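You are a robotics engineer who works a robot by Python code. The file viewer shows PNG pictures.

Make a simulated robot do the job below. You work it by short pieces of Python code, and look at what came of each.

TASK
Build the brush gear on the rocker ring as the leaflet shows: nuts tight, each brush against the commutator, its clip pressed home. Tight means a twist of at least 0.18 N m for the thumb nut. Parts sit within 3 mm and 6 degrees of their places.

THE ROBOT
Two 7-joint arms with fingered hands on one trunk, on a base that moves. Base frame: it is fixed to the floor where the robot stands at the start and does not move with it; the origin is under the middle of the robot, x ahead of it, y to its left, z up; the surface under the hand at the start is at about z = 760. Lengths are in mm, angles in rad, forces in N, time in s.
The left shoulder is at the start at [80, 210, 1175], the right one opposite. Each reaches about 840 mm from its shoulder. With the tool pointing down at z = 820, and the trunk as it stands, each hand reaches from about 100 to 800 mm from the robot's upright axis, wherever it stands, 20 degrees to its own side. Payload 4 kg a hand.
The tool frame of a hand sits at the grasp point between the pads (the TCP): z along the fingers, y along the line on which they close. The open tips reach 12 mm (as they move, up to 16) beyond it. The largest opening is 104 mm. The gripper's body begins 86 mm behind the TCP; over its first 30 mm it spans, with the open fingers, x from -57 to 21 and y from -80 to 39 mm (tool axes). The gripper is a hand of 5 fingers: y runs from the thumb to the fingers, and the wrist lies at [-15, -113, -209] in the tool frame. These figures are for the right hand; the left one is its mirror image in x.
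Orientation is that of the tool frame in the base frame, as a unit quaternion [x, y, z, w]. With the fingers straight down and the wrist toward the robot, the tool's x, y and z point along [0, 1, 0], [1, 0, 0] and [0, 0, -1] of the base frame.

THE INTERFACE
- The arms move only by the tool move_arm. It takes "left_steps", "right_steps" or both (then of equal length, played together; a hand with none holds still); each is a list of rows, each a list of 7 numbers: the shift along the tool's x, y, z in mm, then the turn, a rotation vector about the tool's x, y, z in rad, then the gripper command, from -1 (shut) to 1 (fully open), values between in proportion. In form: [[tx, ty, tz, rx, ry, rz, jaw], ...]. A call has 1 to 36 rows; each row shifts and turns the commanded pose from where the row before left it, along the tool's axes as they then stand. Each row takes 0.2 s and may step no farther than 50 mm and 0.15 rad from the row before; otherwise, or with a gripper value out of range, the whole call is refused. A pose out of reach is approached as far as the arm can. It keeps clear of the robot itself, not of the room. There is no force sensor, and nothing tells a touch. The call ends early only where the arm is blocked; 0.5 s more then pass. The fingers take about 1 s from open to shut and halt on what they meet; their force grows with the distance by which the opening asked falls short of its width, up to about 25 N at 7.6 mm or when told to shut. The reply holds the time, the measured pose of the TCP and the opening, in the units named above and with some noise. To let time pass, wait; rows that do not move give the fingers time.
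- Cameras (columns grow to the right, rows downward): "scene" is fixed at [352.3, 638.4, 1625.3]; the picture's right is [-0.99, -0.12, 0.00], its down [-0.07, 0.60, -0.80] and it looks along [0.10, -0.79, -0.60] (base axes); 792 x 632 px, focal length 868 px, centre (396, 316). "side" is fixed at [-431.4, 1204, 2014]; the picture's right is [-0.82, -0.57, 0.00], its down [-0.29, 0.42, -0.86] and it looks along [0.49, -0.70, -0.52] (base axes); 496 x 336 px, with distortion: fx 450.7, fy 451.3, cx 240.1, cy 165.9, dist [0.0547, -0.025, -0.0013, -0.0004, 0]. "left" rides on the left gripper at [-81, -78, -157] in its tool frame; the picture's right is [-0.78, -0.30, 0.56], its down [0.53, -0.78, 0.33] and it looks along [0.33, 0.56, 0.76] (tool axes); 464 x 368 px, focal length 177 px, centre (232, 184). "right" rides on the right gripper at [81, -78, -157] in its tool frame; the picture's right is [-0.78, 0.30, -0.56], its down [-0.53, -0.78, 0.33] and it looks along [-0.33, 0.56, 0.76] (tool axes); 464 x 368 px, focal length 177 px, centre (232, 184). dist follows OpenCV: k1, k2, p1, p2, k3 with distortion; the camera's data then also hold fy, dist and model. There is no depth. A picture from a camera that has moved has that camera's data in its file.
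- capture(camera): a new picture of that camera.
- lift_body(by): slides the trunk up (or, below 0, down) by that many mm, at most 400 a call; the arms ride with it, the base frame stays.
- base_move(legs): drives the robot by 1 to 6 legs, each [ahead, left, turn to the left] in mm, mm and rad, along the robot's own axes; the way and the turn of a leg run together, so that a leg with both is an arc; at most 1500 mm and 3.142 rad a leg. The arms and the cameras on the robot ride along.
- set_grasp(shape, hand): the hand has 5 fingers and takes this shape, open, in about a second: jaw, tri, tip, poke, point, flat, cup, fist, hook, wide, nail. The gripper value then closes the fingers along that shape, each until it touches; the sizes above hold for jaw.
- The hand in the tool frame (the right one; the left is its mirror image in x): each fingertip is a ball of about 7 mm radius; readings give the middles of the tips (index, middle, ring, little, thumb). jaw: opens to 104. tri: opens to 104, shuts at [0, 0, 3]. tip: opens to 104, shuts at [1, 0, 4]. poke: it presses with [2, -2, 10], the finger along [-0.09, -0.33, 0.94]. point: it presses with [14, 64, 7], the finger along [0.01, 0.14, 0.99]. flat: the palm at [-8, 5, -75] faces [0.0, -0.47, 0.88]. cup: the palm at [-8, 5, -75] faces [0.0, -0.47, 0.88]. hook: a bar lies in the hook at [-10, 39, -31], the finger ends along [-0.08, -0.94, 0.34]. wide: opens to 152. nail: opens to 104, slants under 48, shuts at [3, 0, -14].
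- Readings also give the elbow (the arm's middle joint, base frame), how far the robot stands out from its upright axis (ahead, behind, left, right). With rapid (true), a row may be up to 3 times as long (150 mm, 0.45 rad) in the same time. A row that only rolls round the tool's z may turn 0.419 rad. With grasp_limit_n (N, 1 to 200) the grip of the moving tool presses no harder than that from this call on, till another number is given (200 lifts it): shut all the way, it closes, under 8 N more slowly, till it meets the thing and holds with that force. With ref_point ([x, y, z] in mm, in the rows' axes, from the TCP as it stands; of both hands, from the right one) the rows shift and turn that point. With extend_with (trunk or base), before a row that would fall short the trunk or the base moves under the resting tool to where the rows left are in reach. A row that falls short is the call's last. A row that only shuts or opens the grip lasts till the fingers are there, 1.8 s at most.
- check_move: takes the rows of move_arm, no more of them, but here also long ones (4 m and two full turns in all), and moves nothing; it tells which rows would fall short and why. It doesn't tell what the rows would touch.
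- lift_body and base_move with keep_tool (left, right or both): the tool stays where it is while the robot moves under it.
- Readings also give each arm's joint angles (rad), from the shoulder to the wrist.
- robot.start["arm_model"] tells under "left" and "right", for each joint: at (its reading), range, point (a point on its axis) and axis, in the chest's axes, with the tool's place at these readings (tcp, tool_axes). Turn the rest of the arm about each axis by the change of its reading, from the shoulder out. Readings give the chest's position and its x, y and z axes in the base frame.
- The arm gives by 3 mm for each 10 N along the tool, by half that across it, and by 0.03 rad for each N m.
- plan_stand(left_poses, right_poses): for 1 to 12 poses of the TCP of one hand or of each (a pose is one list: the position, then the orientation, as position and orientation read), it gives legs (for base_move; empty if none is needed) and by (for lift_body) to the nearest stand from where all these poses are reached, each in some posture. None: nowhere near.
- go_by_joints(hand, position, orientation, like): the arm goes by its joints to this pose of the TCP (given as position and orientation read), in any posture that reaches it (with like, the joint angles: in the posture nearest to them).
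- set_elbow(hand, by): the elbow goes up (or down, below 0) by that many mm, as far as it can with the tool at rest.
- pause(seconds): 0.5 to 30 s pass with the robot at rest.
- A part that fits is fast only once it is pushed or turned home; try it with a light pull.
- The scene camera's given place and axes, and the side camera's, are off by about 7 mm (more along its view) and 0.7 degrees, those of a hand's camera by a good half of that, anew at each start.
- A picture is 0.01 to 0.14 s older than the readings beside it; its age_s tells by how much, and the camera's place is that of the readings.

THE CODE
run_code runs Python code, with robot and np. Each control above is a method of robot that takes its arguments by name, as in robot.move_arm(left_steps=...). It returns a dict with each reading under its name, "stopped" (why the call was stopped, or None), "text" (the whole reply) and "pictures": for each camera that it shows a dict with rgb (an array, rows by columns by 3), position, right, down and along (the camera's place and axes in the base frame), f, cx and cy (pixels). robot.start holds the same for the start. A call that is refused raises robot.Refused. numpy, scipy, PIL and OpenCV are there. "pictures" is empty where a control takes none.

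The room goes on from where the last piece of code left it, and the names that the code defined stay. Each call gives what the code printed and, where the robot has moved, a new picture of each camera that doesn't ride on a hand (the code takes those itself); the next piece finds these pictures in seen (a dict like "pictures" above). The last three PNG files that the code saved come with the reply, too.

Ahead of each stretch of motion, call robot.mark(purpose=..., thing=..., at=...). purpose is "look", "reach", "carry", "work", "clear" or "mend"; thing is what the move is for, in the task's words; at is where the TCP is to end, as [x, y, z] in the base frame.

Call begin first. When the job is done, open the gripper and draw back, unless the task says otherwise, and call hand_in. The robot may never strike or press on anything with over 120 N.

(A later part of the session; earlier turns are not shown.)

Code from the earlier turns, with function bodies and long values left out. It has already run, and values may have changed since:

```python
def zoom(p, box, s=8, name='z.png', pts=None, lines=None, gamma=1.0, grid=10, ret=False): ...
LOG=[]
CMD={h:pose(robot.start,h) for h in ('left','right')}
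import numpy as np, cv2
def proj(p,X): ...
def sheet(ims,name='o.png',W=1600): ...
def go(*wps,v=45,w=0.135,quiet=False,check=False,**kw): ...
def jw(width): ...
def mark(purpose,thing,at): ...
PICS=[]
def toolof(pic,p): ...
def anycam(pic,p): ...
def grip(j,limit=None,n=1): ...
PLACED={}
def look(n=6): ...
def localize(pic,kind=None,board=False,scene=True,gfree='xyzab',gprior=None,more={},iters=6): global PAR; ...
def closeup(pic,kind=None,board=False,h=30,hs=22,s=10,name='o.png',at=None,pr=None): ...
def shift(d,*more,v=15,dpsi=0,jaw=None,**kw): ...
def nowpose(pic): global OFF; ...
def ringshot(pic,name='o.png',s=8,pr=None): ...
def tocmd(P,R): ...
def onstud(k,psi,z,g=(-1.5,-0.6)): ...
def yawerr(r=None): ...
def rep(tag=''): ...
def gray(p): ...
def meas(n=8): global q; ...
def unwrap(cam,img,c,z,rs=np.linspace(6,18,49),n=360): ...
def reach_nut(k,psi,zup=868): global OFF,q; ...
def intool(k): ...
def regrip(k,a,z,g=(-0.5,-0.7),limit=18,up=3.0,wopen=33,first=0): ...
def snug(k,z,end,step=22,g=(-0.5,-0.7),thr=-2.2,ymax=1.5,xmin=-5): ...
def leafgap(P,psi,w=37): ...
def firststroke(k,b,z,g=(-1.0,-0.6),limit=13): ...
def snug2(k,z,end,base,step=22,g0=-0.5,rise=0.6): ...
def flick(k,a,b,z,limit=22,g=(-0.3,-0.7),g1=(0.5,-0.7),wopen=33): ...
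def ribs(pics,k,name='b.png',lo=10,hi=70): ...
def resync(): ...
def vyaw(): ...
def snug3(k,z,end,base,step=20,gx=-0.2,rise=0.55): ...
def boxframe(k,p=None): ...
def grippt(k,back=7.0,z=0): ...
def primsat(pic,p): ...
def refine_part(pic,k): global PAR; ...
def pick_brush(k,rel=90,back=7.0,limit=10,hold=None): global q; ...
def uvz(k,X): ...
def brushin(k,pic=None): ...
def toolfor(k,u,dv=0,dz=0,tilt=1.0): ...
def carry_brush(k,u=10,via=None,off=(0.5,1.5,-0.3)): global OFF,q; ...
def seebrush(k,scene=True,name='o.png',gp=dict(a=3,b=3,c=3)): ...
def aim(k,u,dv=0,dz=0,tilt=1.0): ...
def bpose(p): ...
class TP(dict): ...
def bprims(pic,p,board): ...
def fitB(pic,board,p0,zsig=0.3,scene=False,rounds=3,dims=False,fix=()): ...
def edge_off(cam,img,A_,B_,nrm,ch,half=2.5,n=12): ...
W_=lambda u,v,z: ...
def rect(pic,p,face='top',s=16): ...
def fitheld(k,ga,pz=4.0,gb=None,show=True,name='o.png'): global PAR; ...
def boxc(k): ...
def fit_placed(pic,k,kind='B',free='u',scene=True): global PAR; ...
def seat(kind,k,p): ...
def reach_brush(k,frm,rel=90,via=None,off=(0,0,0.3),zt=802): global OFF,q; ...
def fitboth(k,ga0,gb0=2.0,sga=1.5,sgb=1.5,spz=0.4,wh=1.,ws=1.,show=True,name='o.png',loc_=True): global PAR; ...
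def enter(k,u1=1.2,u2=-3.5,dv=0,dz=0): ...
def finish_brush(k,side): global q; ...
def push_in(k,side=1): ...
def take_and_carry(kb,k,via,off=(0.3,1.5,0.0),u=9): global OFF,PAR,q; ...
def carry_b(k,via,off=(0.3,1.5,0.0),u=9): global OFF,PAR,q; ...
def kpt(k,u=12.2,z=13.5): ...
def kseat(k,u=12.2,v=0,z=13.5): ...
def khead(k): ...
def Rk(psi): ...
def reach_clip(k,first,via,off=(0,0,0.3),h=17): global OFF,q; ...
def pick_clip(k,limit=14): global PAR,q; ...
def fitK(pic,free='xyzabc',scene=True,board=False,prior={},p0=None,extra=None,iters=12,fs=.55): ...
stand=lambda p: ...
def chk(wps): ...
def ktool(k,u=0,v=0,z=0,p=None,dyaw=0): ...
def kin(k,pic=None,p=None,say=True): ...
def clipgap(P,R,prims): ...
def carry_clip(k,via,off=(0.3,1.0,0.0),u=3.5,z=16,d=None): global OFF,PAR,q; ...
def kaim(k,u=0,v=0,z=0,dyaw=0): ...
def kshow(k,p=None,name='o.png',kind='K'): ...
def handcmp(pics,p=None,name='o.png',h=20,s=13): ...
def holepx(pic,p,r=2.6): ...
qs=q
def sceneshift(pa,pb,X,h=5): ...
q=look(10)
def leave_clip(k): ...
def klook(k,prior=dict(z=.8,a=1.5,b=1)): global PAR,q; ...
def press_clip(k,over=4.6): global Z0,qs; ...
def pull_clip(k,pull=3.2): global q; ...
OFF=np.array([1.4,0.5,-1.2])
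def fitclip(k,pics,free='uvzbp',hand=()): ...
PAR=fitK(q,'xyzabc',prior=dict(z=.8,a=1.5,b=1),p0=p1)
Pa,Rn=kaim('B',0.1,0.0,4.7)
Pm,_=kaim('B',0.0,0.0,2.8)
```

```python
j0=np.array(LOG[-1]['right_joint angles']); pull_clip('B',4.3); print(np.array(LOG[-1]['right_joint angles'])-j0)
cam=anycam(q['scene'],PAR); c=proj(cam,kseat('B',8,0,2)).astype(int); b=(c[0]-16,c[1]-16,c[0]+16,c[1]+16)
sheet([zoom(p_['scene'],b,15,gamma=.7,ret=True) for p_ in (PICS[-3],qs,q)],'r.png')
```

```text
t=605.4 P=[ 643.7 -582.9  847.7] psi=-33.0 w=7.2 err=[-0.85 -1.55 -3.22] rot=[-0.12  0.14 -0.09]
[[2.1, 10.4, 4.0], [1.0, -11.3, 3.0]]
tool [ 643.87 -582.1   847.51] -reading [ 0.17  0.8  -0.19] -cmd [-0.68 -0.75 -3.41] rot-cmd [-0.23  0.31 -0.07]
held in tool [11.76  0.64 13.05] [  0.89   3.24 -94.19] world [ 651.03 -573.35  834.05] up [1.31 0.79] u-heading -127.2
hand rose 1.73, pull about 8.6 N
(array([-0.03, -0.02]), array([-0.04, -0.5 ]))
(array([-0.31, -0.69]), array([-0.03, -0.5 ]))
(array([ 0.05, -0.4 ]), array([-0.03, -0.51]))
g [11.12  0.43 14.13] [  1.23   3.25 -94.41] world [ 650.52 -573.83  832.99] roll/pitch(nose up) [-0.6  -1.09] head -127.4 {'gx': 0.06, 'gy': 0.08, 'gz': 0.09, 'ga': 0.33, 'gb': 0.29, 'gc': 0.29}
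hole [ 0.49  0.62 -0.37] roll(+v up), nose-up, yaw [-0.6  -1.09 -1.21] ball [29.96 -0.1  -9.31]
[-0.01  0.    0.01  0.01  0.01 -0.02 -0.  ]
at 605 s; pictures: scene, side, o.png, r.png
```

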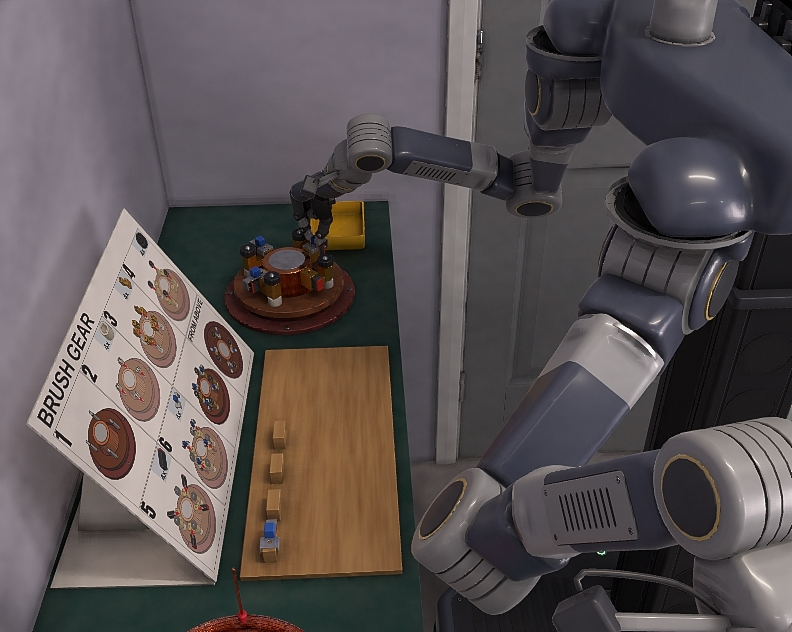

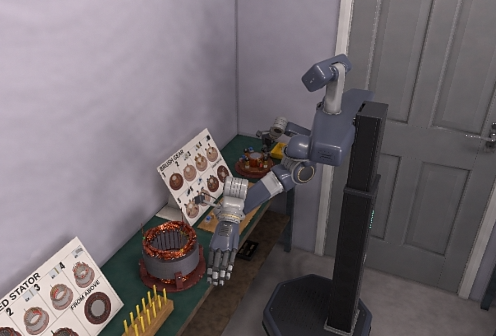

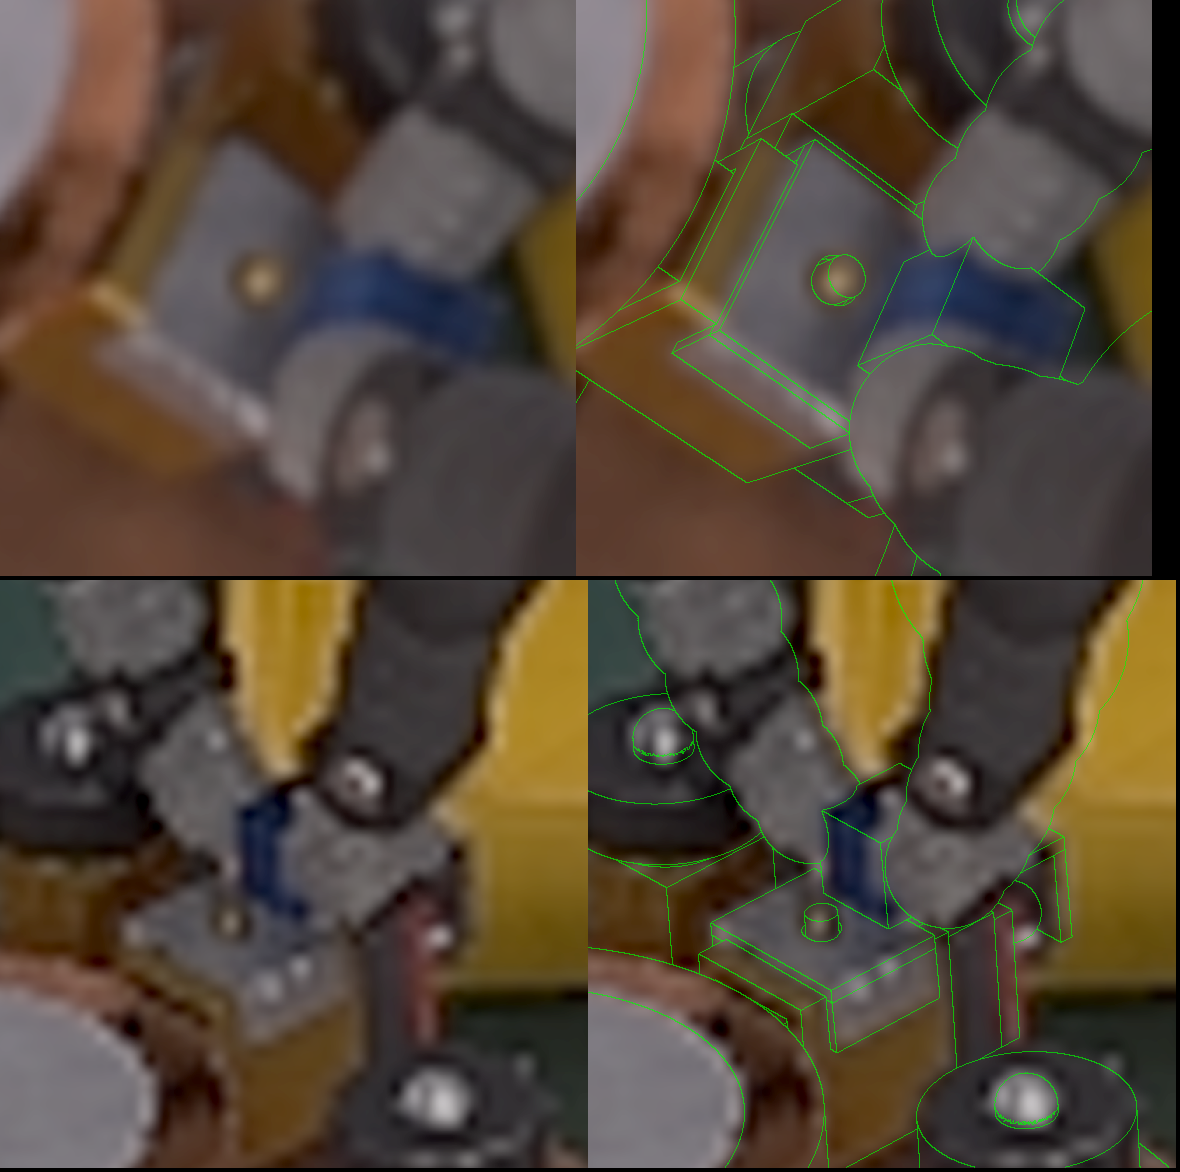

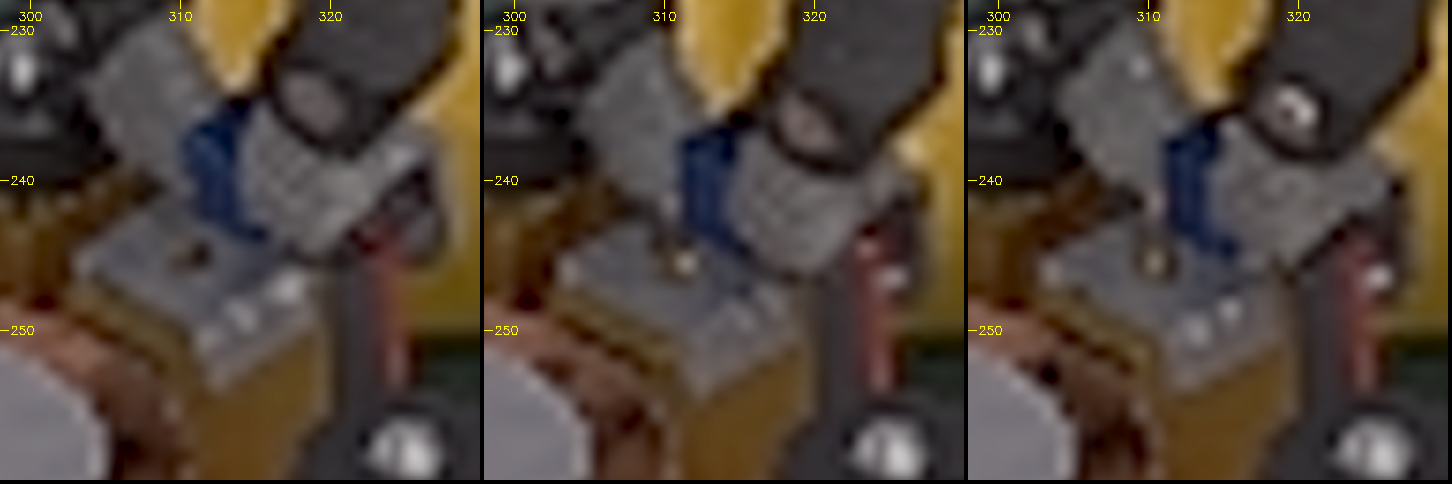

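```python
q1=q; Pa,_=toolof(q,PAR); j0=np.array(LOG[-1]['right_joint angles'])
shift([0,0,1.8],v=1.8); print(np.array(LOG[-1]['right_fingertips'])[[0,4]].tolist(),np.round(np.array(LOG[-1]['right_joint angles'])-j0,3).tolist(),LOG[-1]['chest position'])
q=look(10); Pb,_=localize(q,'K',gfree=''); print('hand rose',Pb[2]-Pa[2])
for X,h in ((kseat('B',-5,0,1),4),(kseat('B',0,-11,-3),3),(kseat('B',32,-6,-9),2),(kseat('B',10,0,45),5)): print(sceneshift(qs,q,X,h)[0],sceneshift(q1,q,X,h)[0])
cam=anycam(q['scene'],PAR); c=proj(cam,kseat('B',8,0,2)).astype(int); b=(c[0]-16,c[1]-16,c[0]+16,c[1]+16)
sheet([zoom(p_['scene'],b,15,gamma=.7,ret=True) for p_ in (qs,q1,q)],'r.png')
```

```text
t=606.1 P=[ 643.9 -581.   853.5] psi=-32.8 w=7.2 err=[-0.65  0.35  0.78] rot=[-0.17 -0.01  0.07]
[[2.1, 10.4, 4.0], [2.3, -10.9, 2.8]] [-0.011, 0.008, 0.012, 0.005, 0.009, -0.007, -0.001] [144.6, -267.5, 1175.2]
tool [ 644.51 -581.13  852.92] -reading [ 0.61 -0.13 -0.58] -cmd [-0.04  0.22  0.2 ] rot-cmd [-0.33  0.13  0.09]
held in tool [11.76  0.64 13.05] [  0.89   3.24 -94.19] world [ 651.69 -572.38  839.47] up [1.13 0.88] u-heading -127.1
hand rose 5.4119076173781195
[-0.07 -0.49] [-0.01 -0.63]
[ 0.   -0.02] [-0.19 -1.75]
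[0. 0.] [0. 0.]
[-0.21 -0.06] [-0.11 -0.91]
at 606 s; pictures: scene, side, r.png
```

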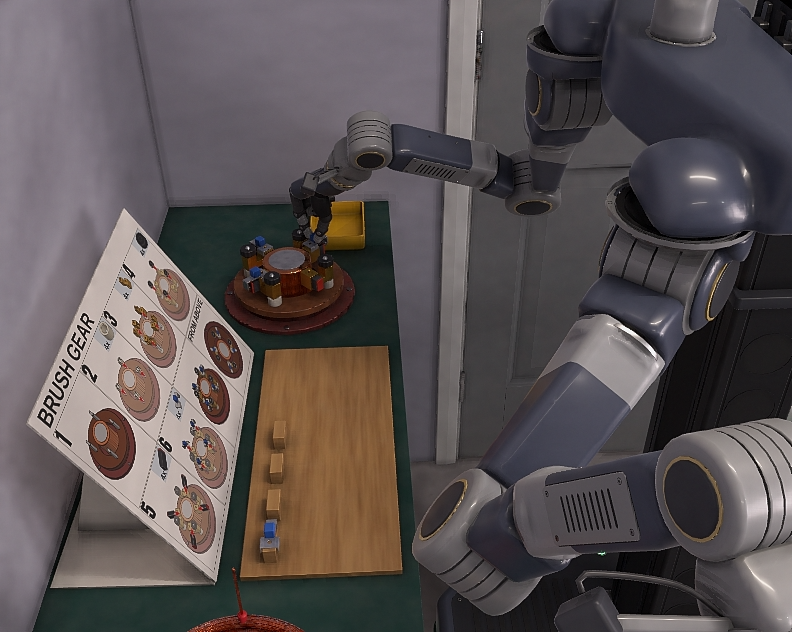

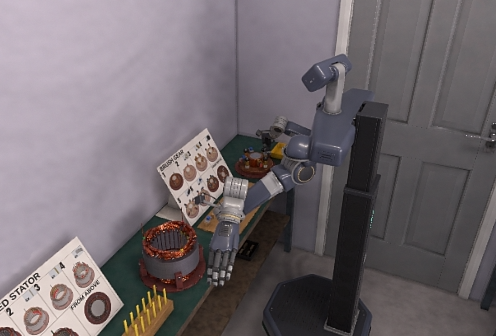

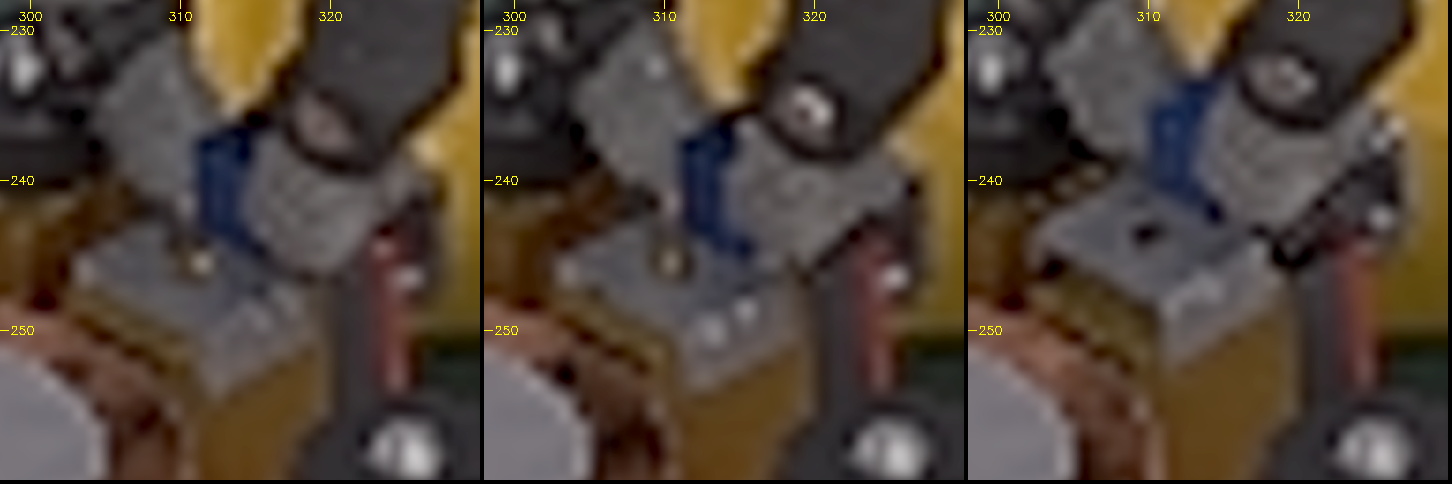

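```python
p2=fitK(q,'xyc',scene=False,p0={**PAR,'gz':14.0,'gx':10.8,'gy':0.,'ga':0.5}); kin('B',p=p2); p1=fitK(q,'xyzabc',prior=dict(z=1.5,a=4,b=1.5),p0=p2); p1=fitK(q,'xyzabc',prior=dict(z=1.5,a=4,b=1.5),p0=p1); kin('B',p=p1); kshow('B',p1)
```

```text
g [10.75 -0.05 14.  ] [  0.5    3.24 -94.85] world [ 650.57 -572.91  838.52] roll/pitch(nose up) [-0.32 -1.78] head -127.7 {'gx': 0.06, 'gy': 0.07, 'gc': 0.36}
hole [-0.29  0.12  5.17] roll(+v up), nose-up, yaw [-0.32 -1.78 -1.52] ball [29.28 -0.72 -3.42]
g [10.93 -0.16 13.74] [  1.42   2.91 -94.74] world [ 650.57 -572.69  838.77] roll/pitch(nose up) [-0.07 -0.84] head -127.6 {'gx': 0.09, 'gy': 0.1, 'gz': 0.15, 'ga': 0.35, 'gb': 0.32, 'gc': 0.27}
g [11.   -0.21 13.58] [  1.55   2.83 -94.66] world [ 650.56 -572.59  838.93] roll/pitch(nose up) [-0.01 -0.71] head -127.5 {'gx': 0.09, 'gy': 0.09, 'gz': 0.14, 'ga': 0.34, 'gb': 0.32, 'gc': 0.26}
hole [-0.54 -0.08  5.57] roll(+v up), nose-up, yaw [-0.01 -0.71 -1.3 ] ball [28.87 -0.74 -3.57]
at 606 s; pictures: o.png
```

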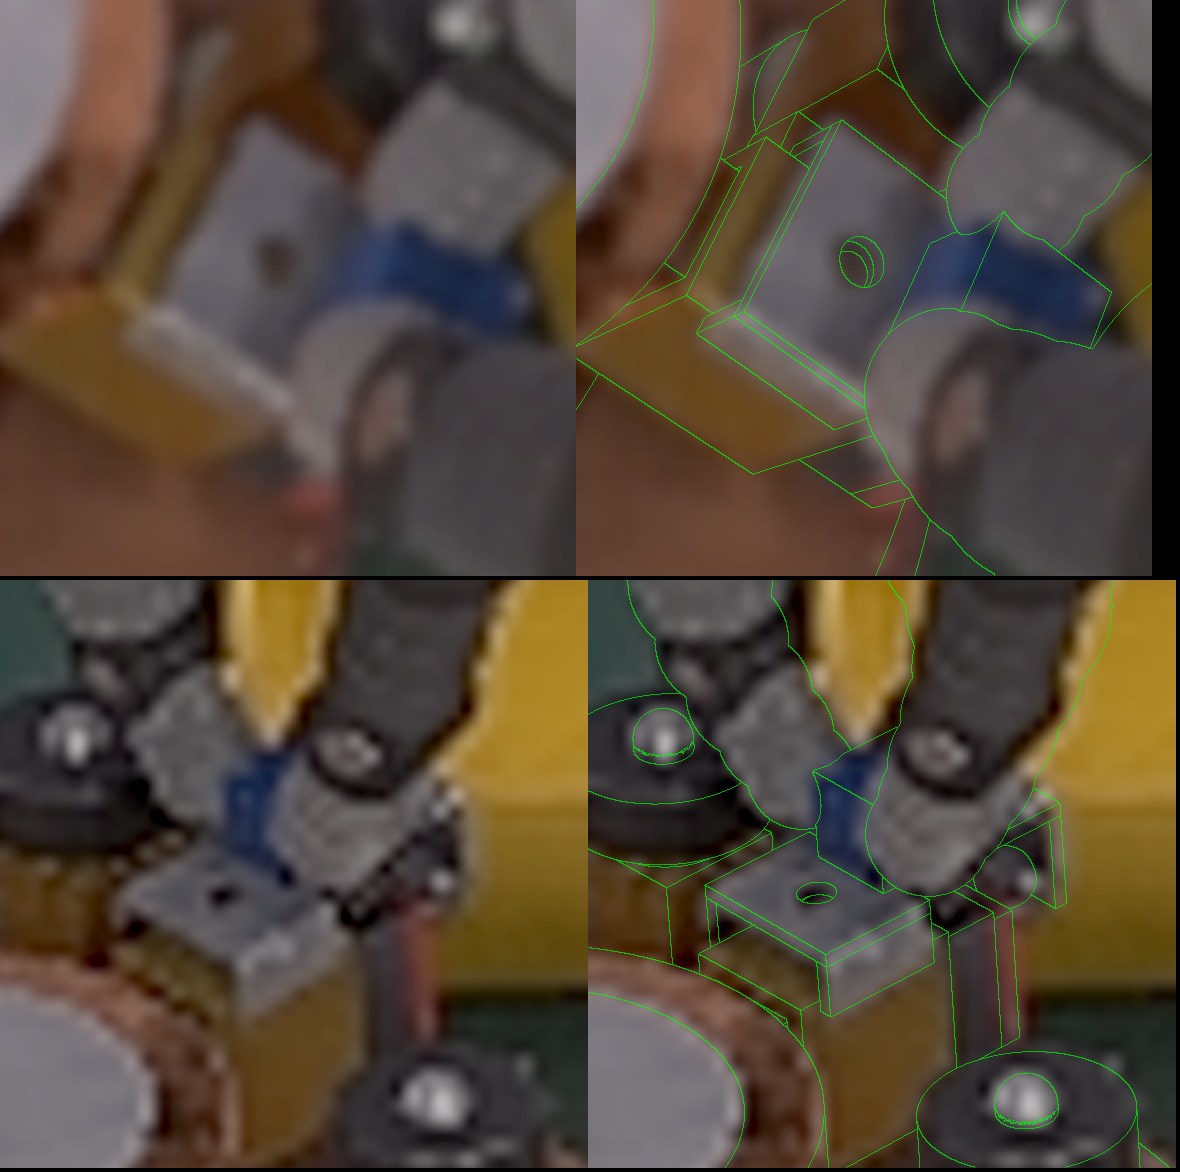

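```python
PAR=p1; mark('mend','clip',ktool('B')[0])
t_,Rb=seat('K','B',PAR); shift(Rb[:,0]*0.55+[0,0,-1.0],[0,0,-2.4],v=1.8)
klook('B')
```

```text
t=606.9 P=[ 644.5 -583.1  848.7] psi=-32.8 w=7.2 err=[ 0.27 -1.31 -0.62] rot=[-0.07  0.04  0.07]
[[2.1, 10.4, 4.0], [2.3, -10.9, 2.8]]
tool [ 643.94 -582.09  848.5 ] -reading [-0.56  1.01 -0.2 ] -cmd [-0.29 -0.3  -0.82] rot-cmd [-0.18  0.27  0.01]
held in tool [11.   -0.21 13.58] [  1.55   2.83 -94.66] world [ 649.97 -573.53  834.51] up [0.58 0.41] u-heading -127.6
hole [ 0.57 -0.    1.16] roll(+v up), nose-up, yaw [-0.21 -0.68 -1.37] ball [29.97 -0.74 -8.  ]
g [10.93 -0.32 13.58] [  1.55   2.83 -94.74] world [ 649.84 -573.52  834.51] roll/pitch(nose up) [-0.21 -0.68] head -127.7 {'gx': 0.08, 'gy': 0.06, 'gc': 0.54}
hole [ 0.64 -0.11  1.15] roll(+v up), nose-up, yaw [-0.21 -0.68 -1.45] ball [30.04 -0.88 -8.  ]
g [11.03 -0.31 13.39] [  1.61   3.12 -94.64] world [ 649.9  -573.43  834.69] roll/pitch(nose up) [-0.51 -0.65] head -127.6 {'gx': 0.09, 'gy': 0.09, 'gz': 0.14, 'ga': 0.25, 'gb': 0.26, 'gc': 0.28}
hole [ 0.53 -0.11  1.34] roll(+v up), nose-up, yaw [-0.51 -0.65 -1.36] ball [29.93 -0.89 -7.83]
at 607 s; pictures: scene, side, o.png
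```

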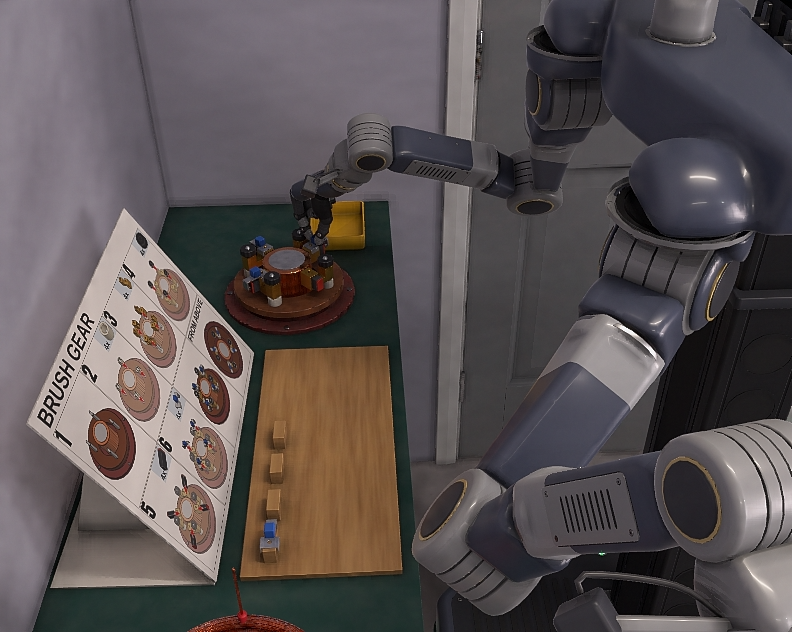

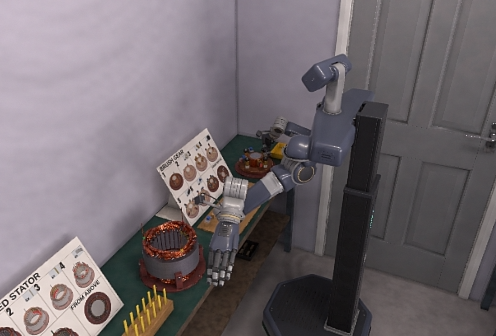

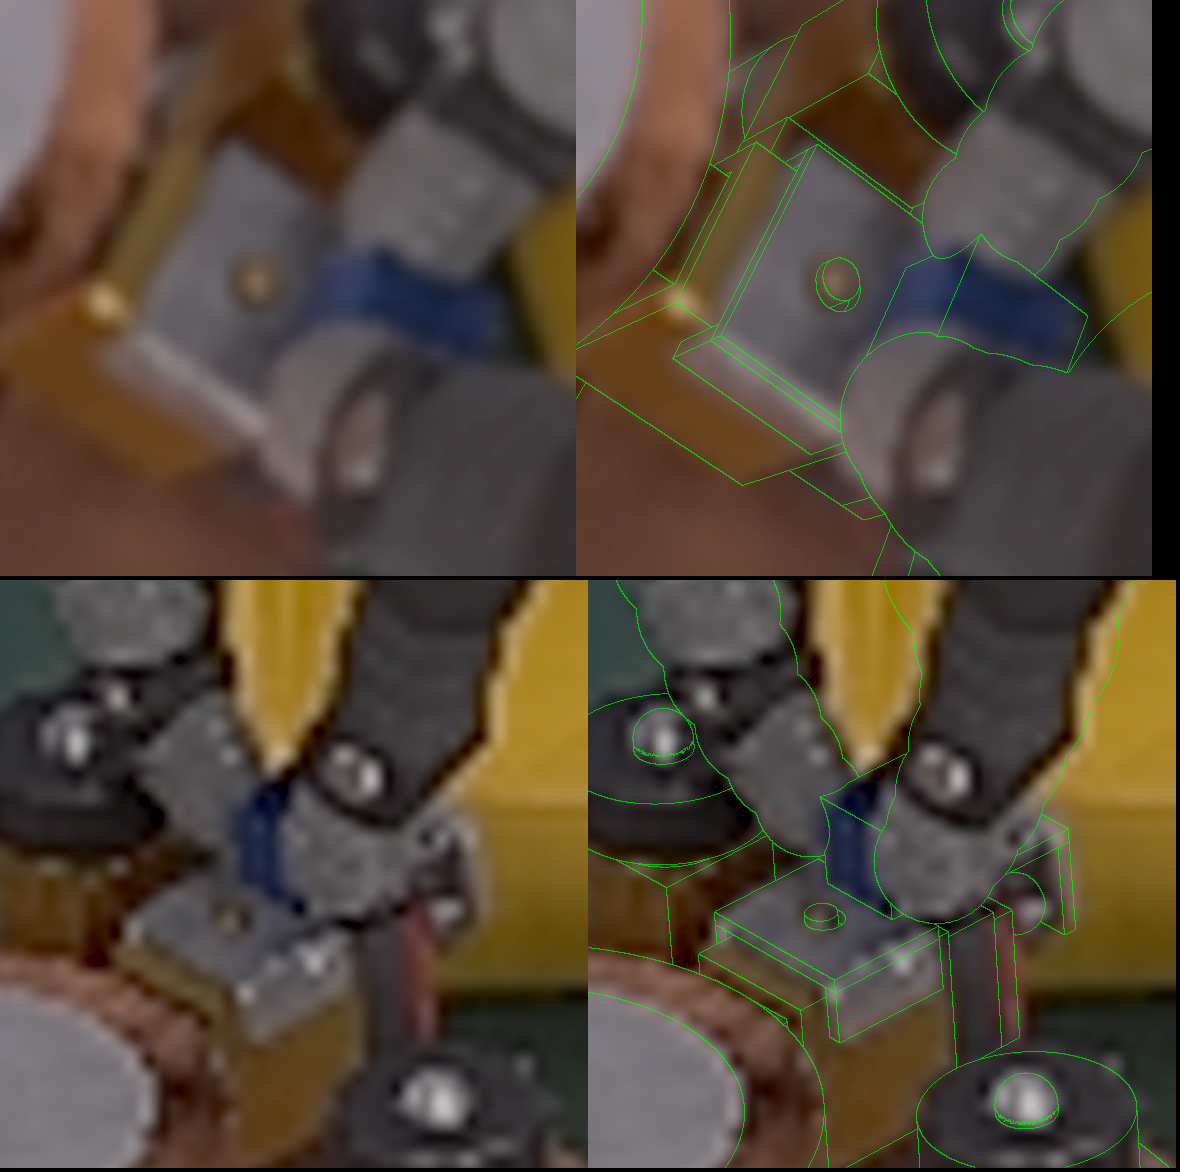

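```python
qB=qs; P,R=nowpose(q); Z0=OFF[2]
shift(-Rb[:,0]*0.3+[0,0,-1.5],[0,0,-5.2],v=2.2)
klook('B'); qs=q; P,R=toolof(q,PAR); print('press about %.0f N'%(((P-q['cmd'][0])[2]-Z0)/0.3))
for X,h in ((kseat('B',-5,0,1),4),(kseat('B',0,-11,-3),3),(kseat('B',32,-6,-9),2)): print(sceneshift(qB,q,X,h)[0])
cam=anycam(q['scene'],PAR); c=proj(cam,kseat('B',8,0,2)).astype(int); b=(c[0]-16,c[1]-16,c[0]+16,c[1]+16)
sheet([zoom(p_['scene'],b,15,gamma=.7,ret=True) for p_ in (qB,PICS[-2],q)],'r.png')
```

```text
t=607.8 P=[ 644.3 -582.7  844.8] psi=-32.9 w=7.0 err=[-0.11 -1.15  2.18] rot=[-0.21 -0.43 -0.02]
[[2.1, 10.4, 4.0], [2.3, -10.9, 2.8]]
tool [ 643.79 -582.15  845.62] -reading [-0.51  0.55  0.82] -cmd [-0.61 -0.6   3.01] rot-cmd [-0.32 -0.22 -0.05]
held in tool [11.03 -0.31 13.39] [  1.61   3.12 -94.64] world [ 649.88 -573.53  831.85] up [0.3  0.34] u-heading -127.6
hole [ 0.63 -0.07 -1.51] roll(+v up), nose-up, yaw [-0.03 -0.45 -1.42] ball [ 29.99  -0.81 -10.78]
g [12.07  0.68 13.39] [  1.61   3.12 -94.6 ] world [ 651.27 -573.2   831.86] roll/pitch(nose up) [-0.03 -0.45] head -127.6 {'gx': 0.11, 'gy': 0.1, 'gc': 0.63}
hole [-0.47  0.86 -1.49] roll(+v up), nose-up, yaw [-0.03 -0.45 -1.38] ball [ 28.89   0.14 -10.76]
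g [11.75  0.82 12.94] [  1.67   3.4  -94.39] world [ 651.21 -573.52  832.33] roll/pitch(nose up) [-0.32 -0.41] head -127.4 {'gx': 0.08, 'gy': 0.09, 'gz': 0.11, 'ga': 0.36, 'gb': 0.29, 'gc': 0.32}
hole [-0.17  0.99 -1.03] roll(+v up), nose-up, yaw [-0.32 -0.41 -1.16] ball [ 29.19   0.34 -10.31]
press about 13 N
[0.02 0.06]
[0. 0.]
[-0.03  0.04]
at 608 s; pictures: scene, side, o.png, r.png
```

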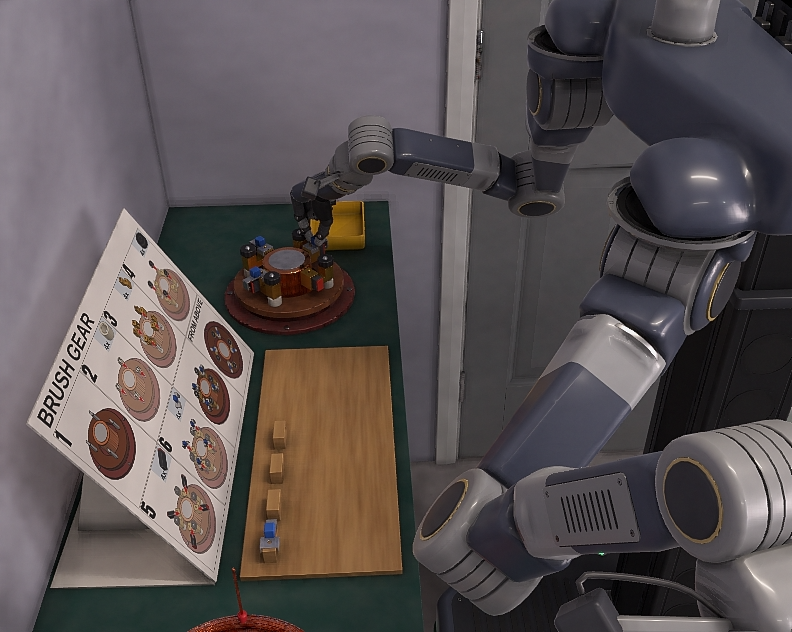

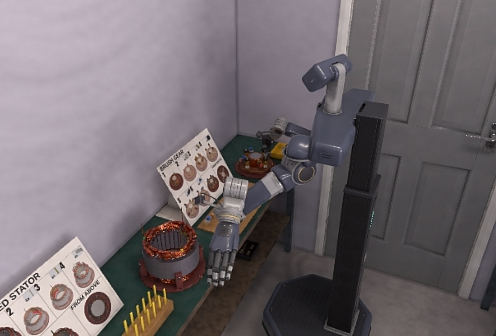

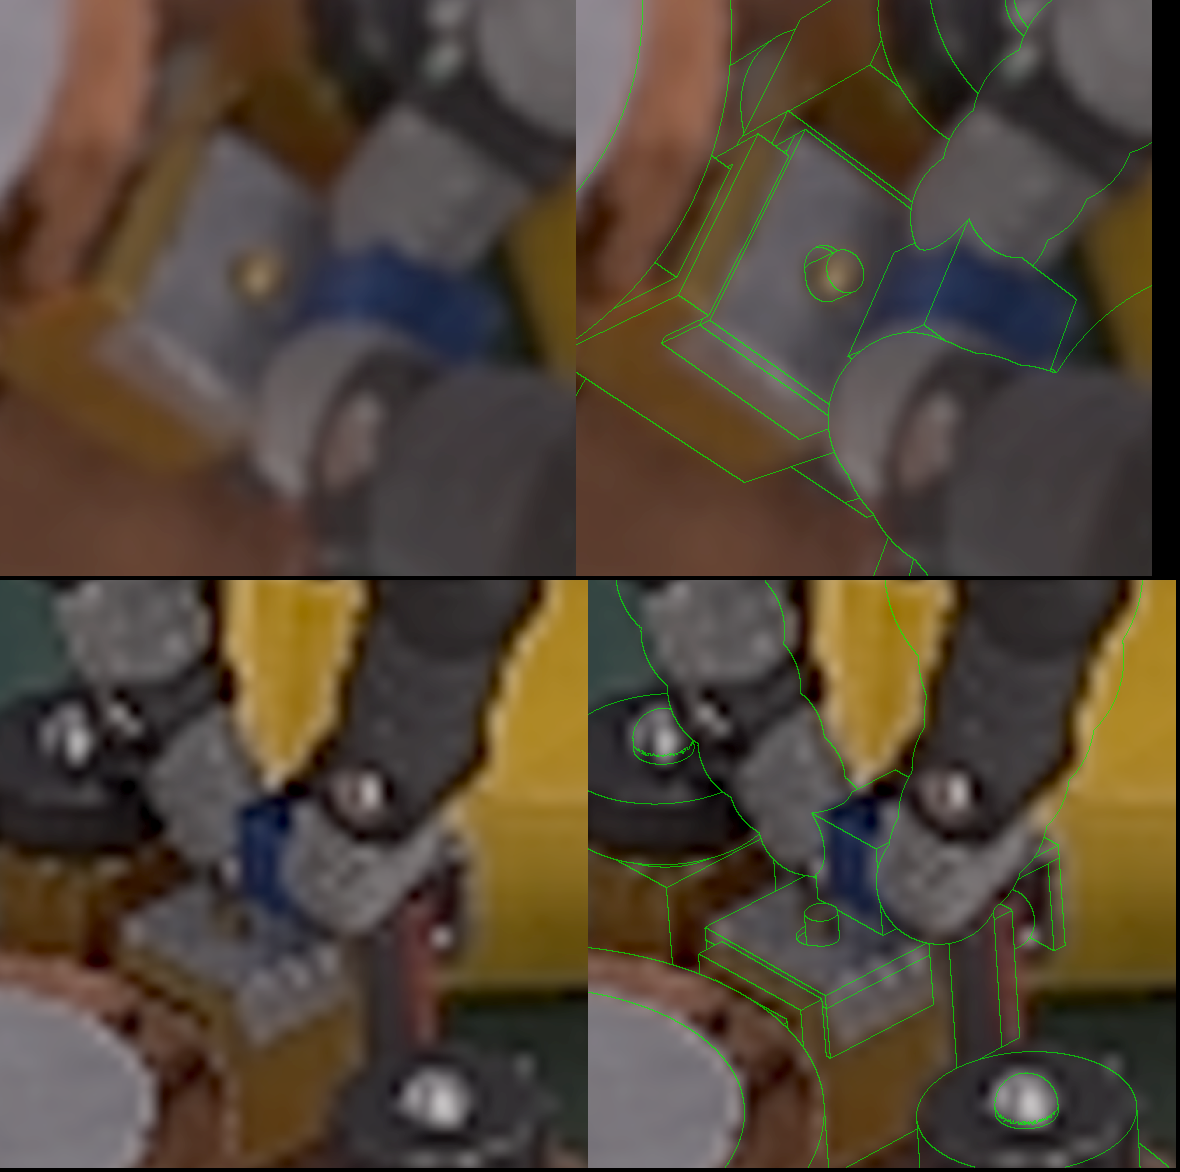

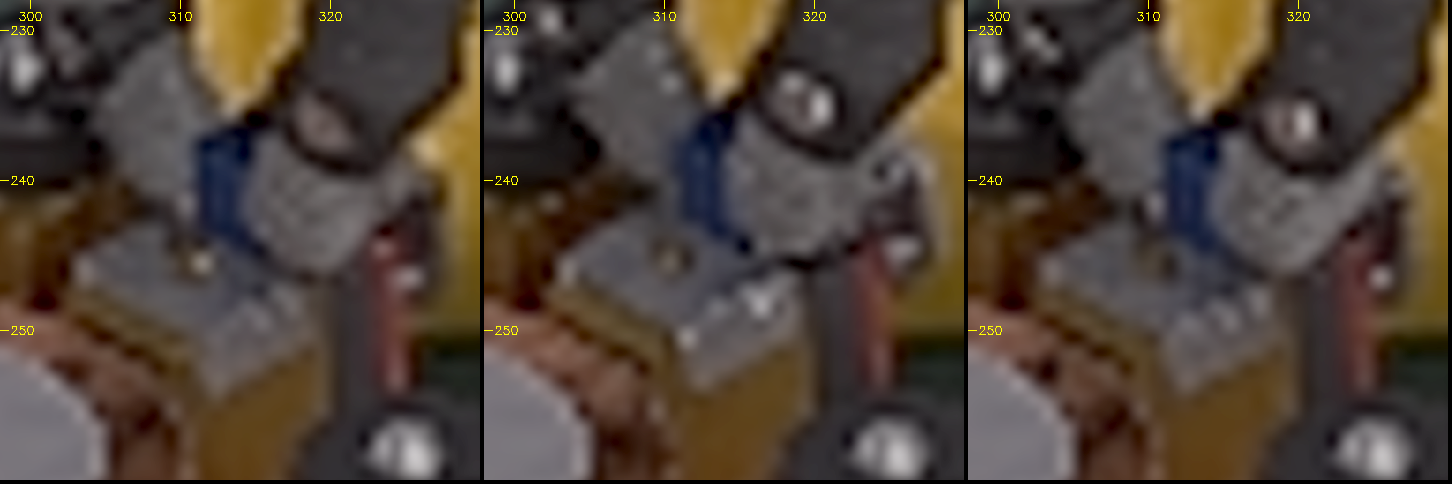

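```python
Pa,_=toolof(q,PAR); shift([0,0,849.7-CMD['right'][0][2]],v=3)
q=look(10); Pb,_=localize(q,'K',gfree=''); print('hand rose',Pb[2]-Pa[2])
for X,h in ((kseat('B',-5,0,1),4),(kseat('B',0,-11,-3),3),(kseat('B',32,-6,-9),2)): print(sceneshift(qs,q,X,h)[0])
sheet([zoom(p_['scene'],b,15,gamma=.7,ret=True) for p_ in (PICS[-3],qs,q)],'r.png')
```

```text
t=608.9 P=[ 644.2 -583.5  847.6] psi=-32.8 w=6.9 err=[-0.21 -1.95 -2.1 ] rot=[-0.23  0.09  0.06]
tool [ 643.88 -582.19  847.05] -reading [-0.32  1.31 -0.55] -cmd [-0.53 -0.65 -2.65] rot-cmd [-0.25  0.23 -0.01]
held in tool [11.75  0.82 12.94] [  1.67   3.4  -94.39] world [ 651.19 -573.54  833.71] up [0.96 0.07] u-heading -127.3
hand rose 1.4278793485733559
[-0.  0.]
[0. 0.]
[ 0.01 -0.04]
at 609 s; pictures: scene, side, r.png
```

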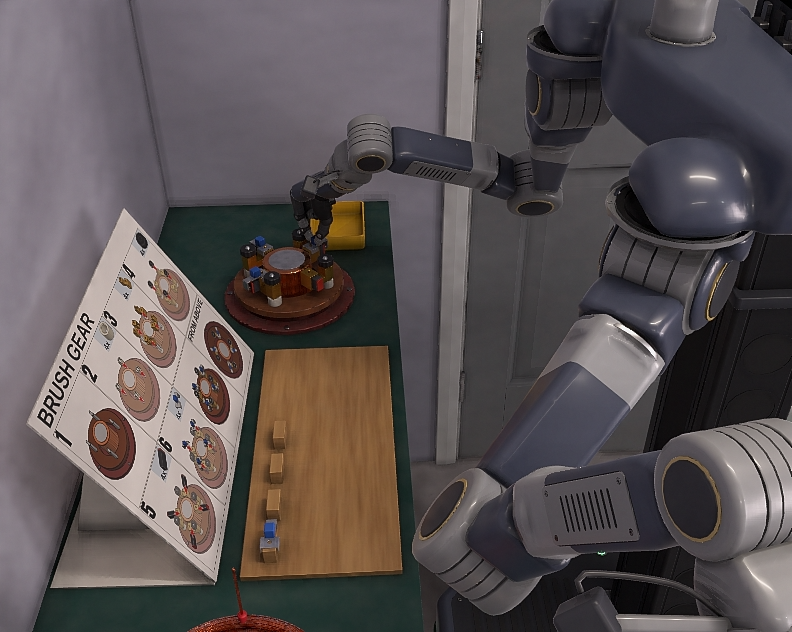

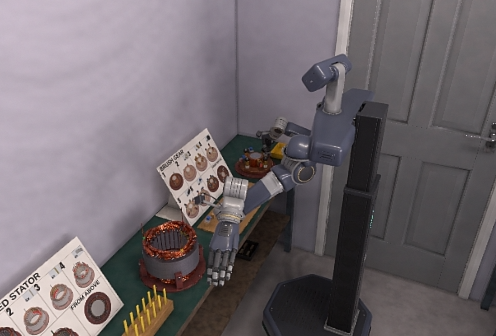

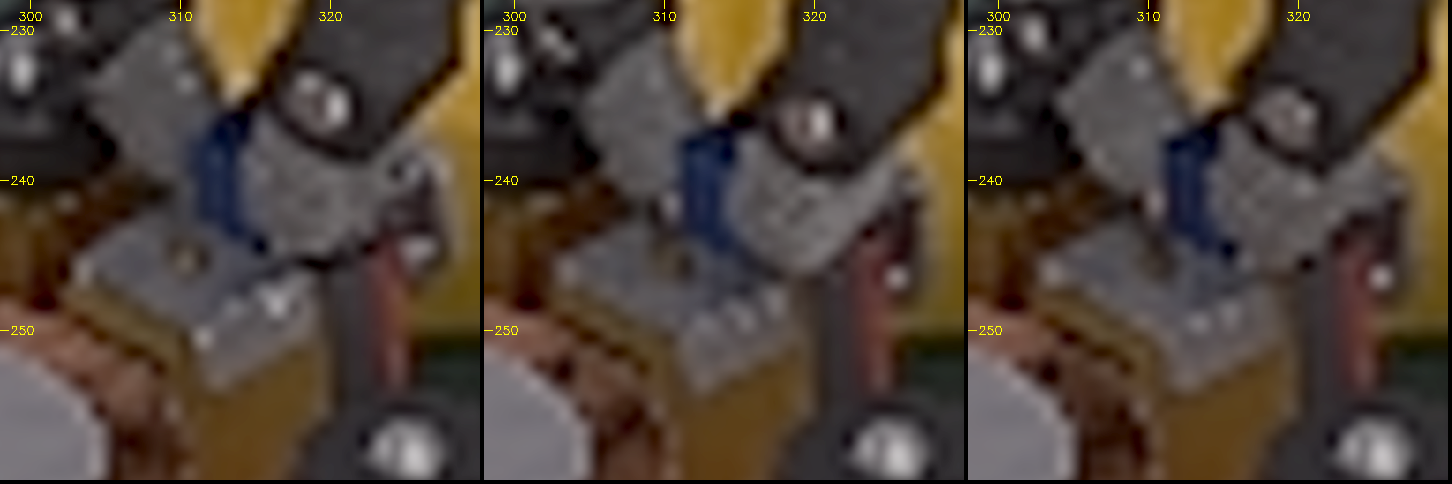

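```python
def leave_clip(k,w=12.5):
    PLACED[('K',k)]=1
    for c_ in 'uvza': PAR['K'+k+'d'+c_]=0.
    P,R=CMD['right']; mark('clear','clip',P+OFF+[0,0,30]); r=grip(jw(w)); print(r['right_fingertips'])
    Pv=P+OFF; t,Rb=seat('K',k,PAR)
    return [(Pv+[0,0,4],R,jw(w+3),5),(Pv+[0,0,12],R,jw(19),9),(Pv+[0,0,32]+Rb[:,0]*2,R,jw(22),21)]
OFF=np.array([-0.2,0.,-0.3]); qBs=q
first=leave_clip('B')
reach_clip('K1',first,(612,-270,884),off=(0.6,0.0,0.3))
closeup(q,board=True,at=kpt('K1',10,3),h=36,hs=24); ringshot(q['scene'],'r.png')
for X,h in ((kseat('B',-5,0,1),4),(kseat('B',0,-11,-3),3),(kseat('B',32,-6,-9),2)): print(sceneshift(qBs,q,X,h)[0])
fitclip('B',[q])
```

```text
t=609.6 P=[ 644.  -582.4  848.3] psi=-32.8 w=10.2 err=[-0.41 -0.85 -1.4 ] rot=[-0.07  0.04  0.07]
[[0.6, 12.0, 3.6], [-7.9, -1.6, -57.8], [-25.4, -5.0, -65.7], [-36.2, -6.1, -71.7], [0.9, -14.1, 2.4]]
leaflet gap 51.8 rows 18
t=614.1 P=[585.3  -5.7 824.5] psi=10.1 w=24.3 err=[ 0.81 -1.02  0.57] rot=[ 0.08 -0.25  0.07]
[-0.41, 0.986, -1.175, 1.105, 0.19, -1.473, 1.396] [469.9, -343.8, 1003.5]
tool [584.61  -5.94 824.81] -reading [-0.69 -0.24  0.31] -cmd [ 0.11 -1.26  0.88] rot-cmd [ 0.01 -0.1  -0.02]
[ 0.04 -0.05]
[-0.02 -0.14]
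[-0.04  0.07]
B {'fu': -0.23, 'fv': 0.16, 'fz': 0.08, 'fb': 0.63, 'fp': -0.18}
at 614 s; pictures: scene, side, o.png, r.png
```

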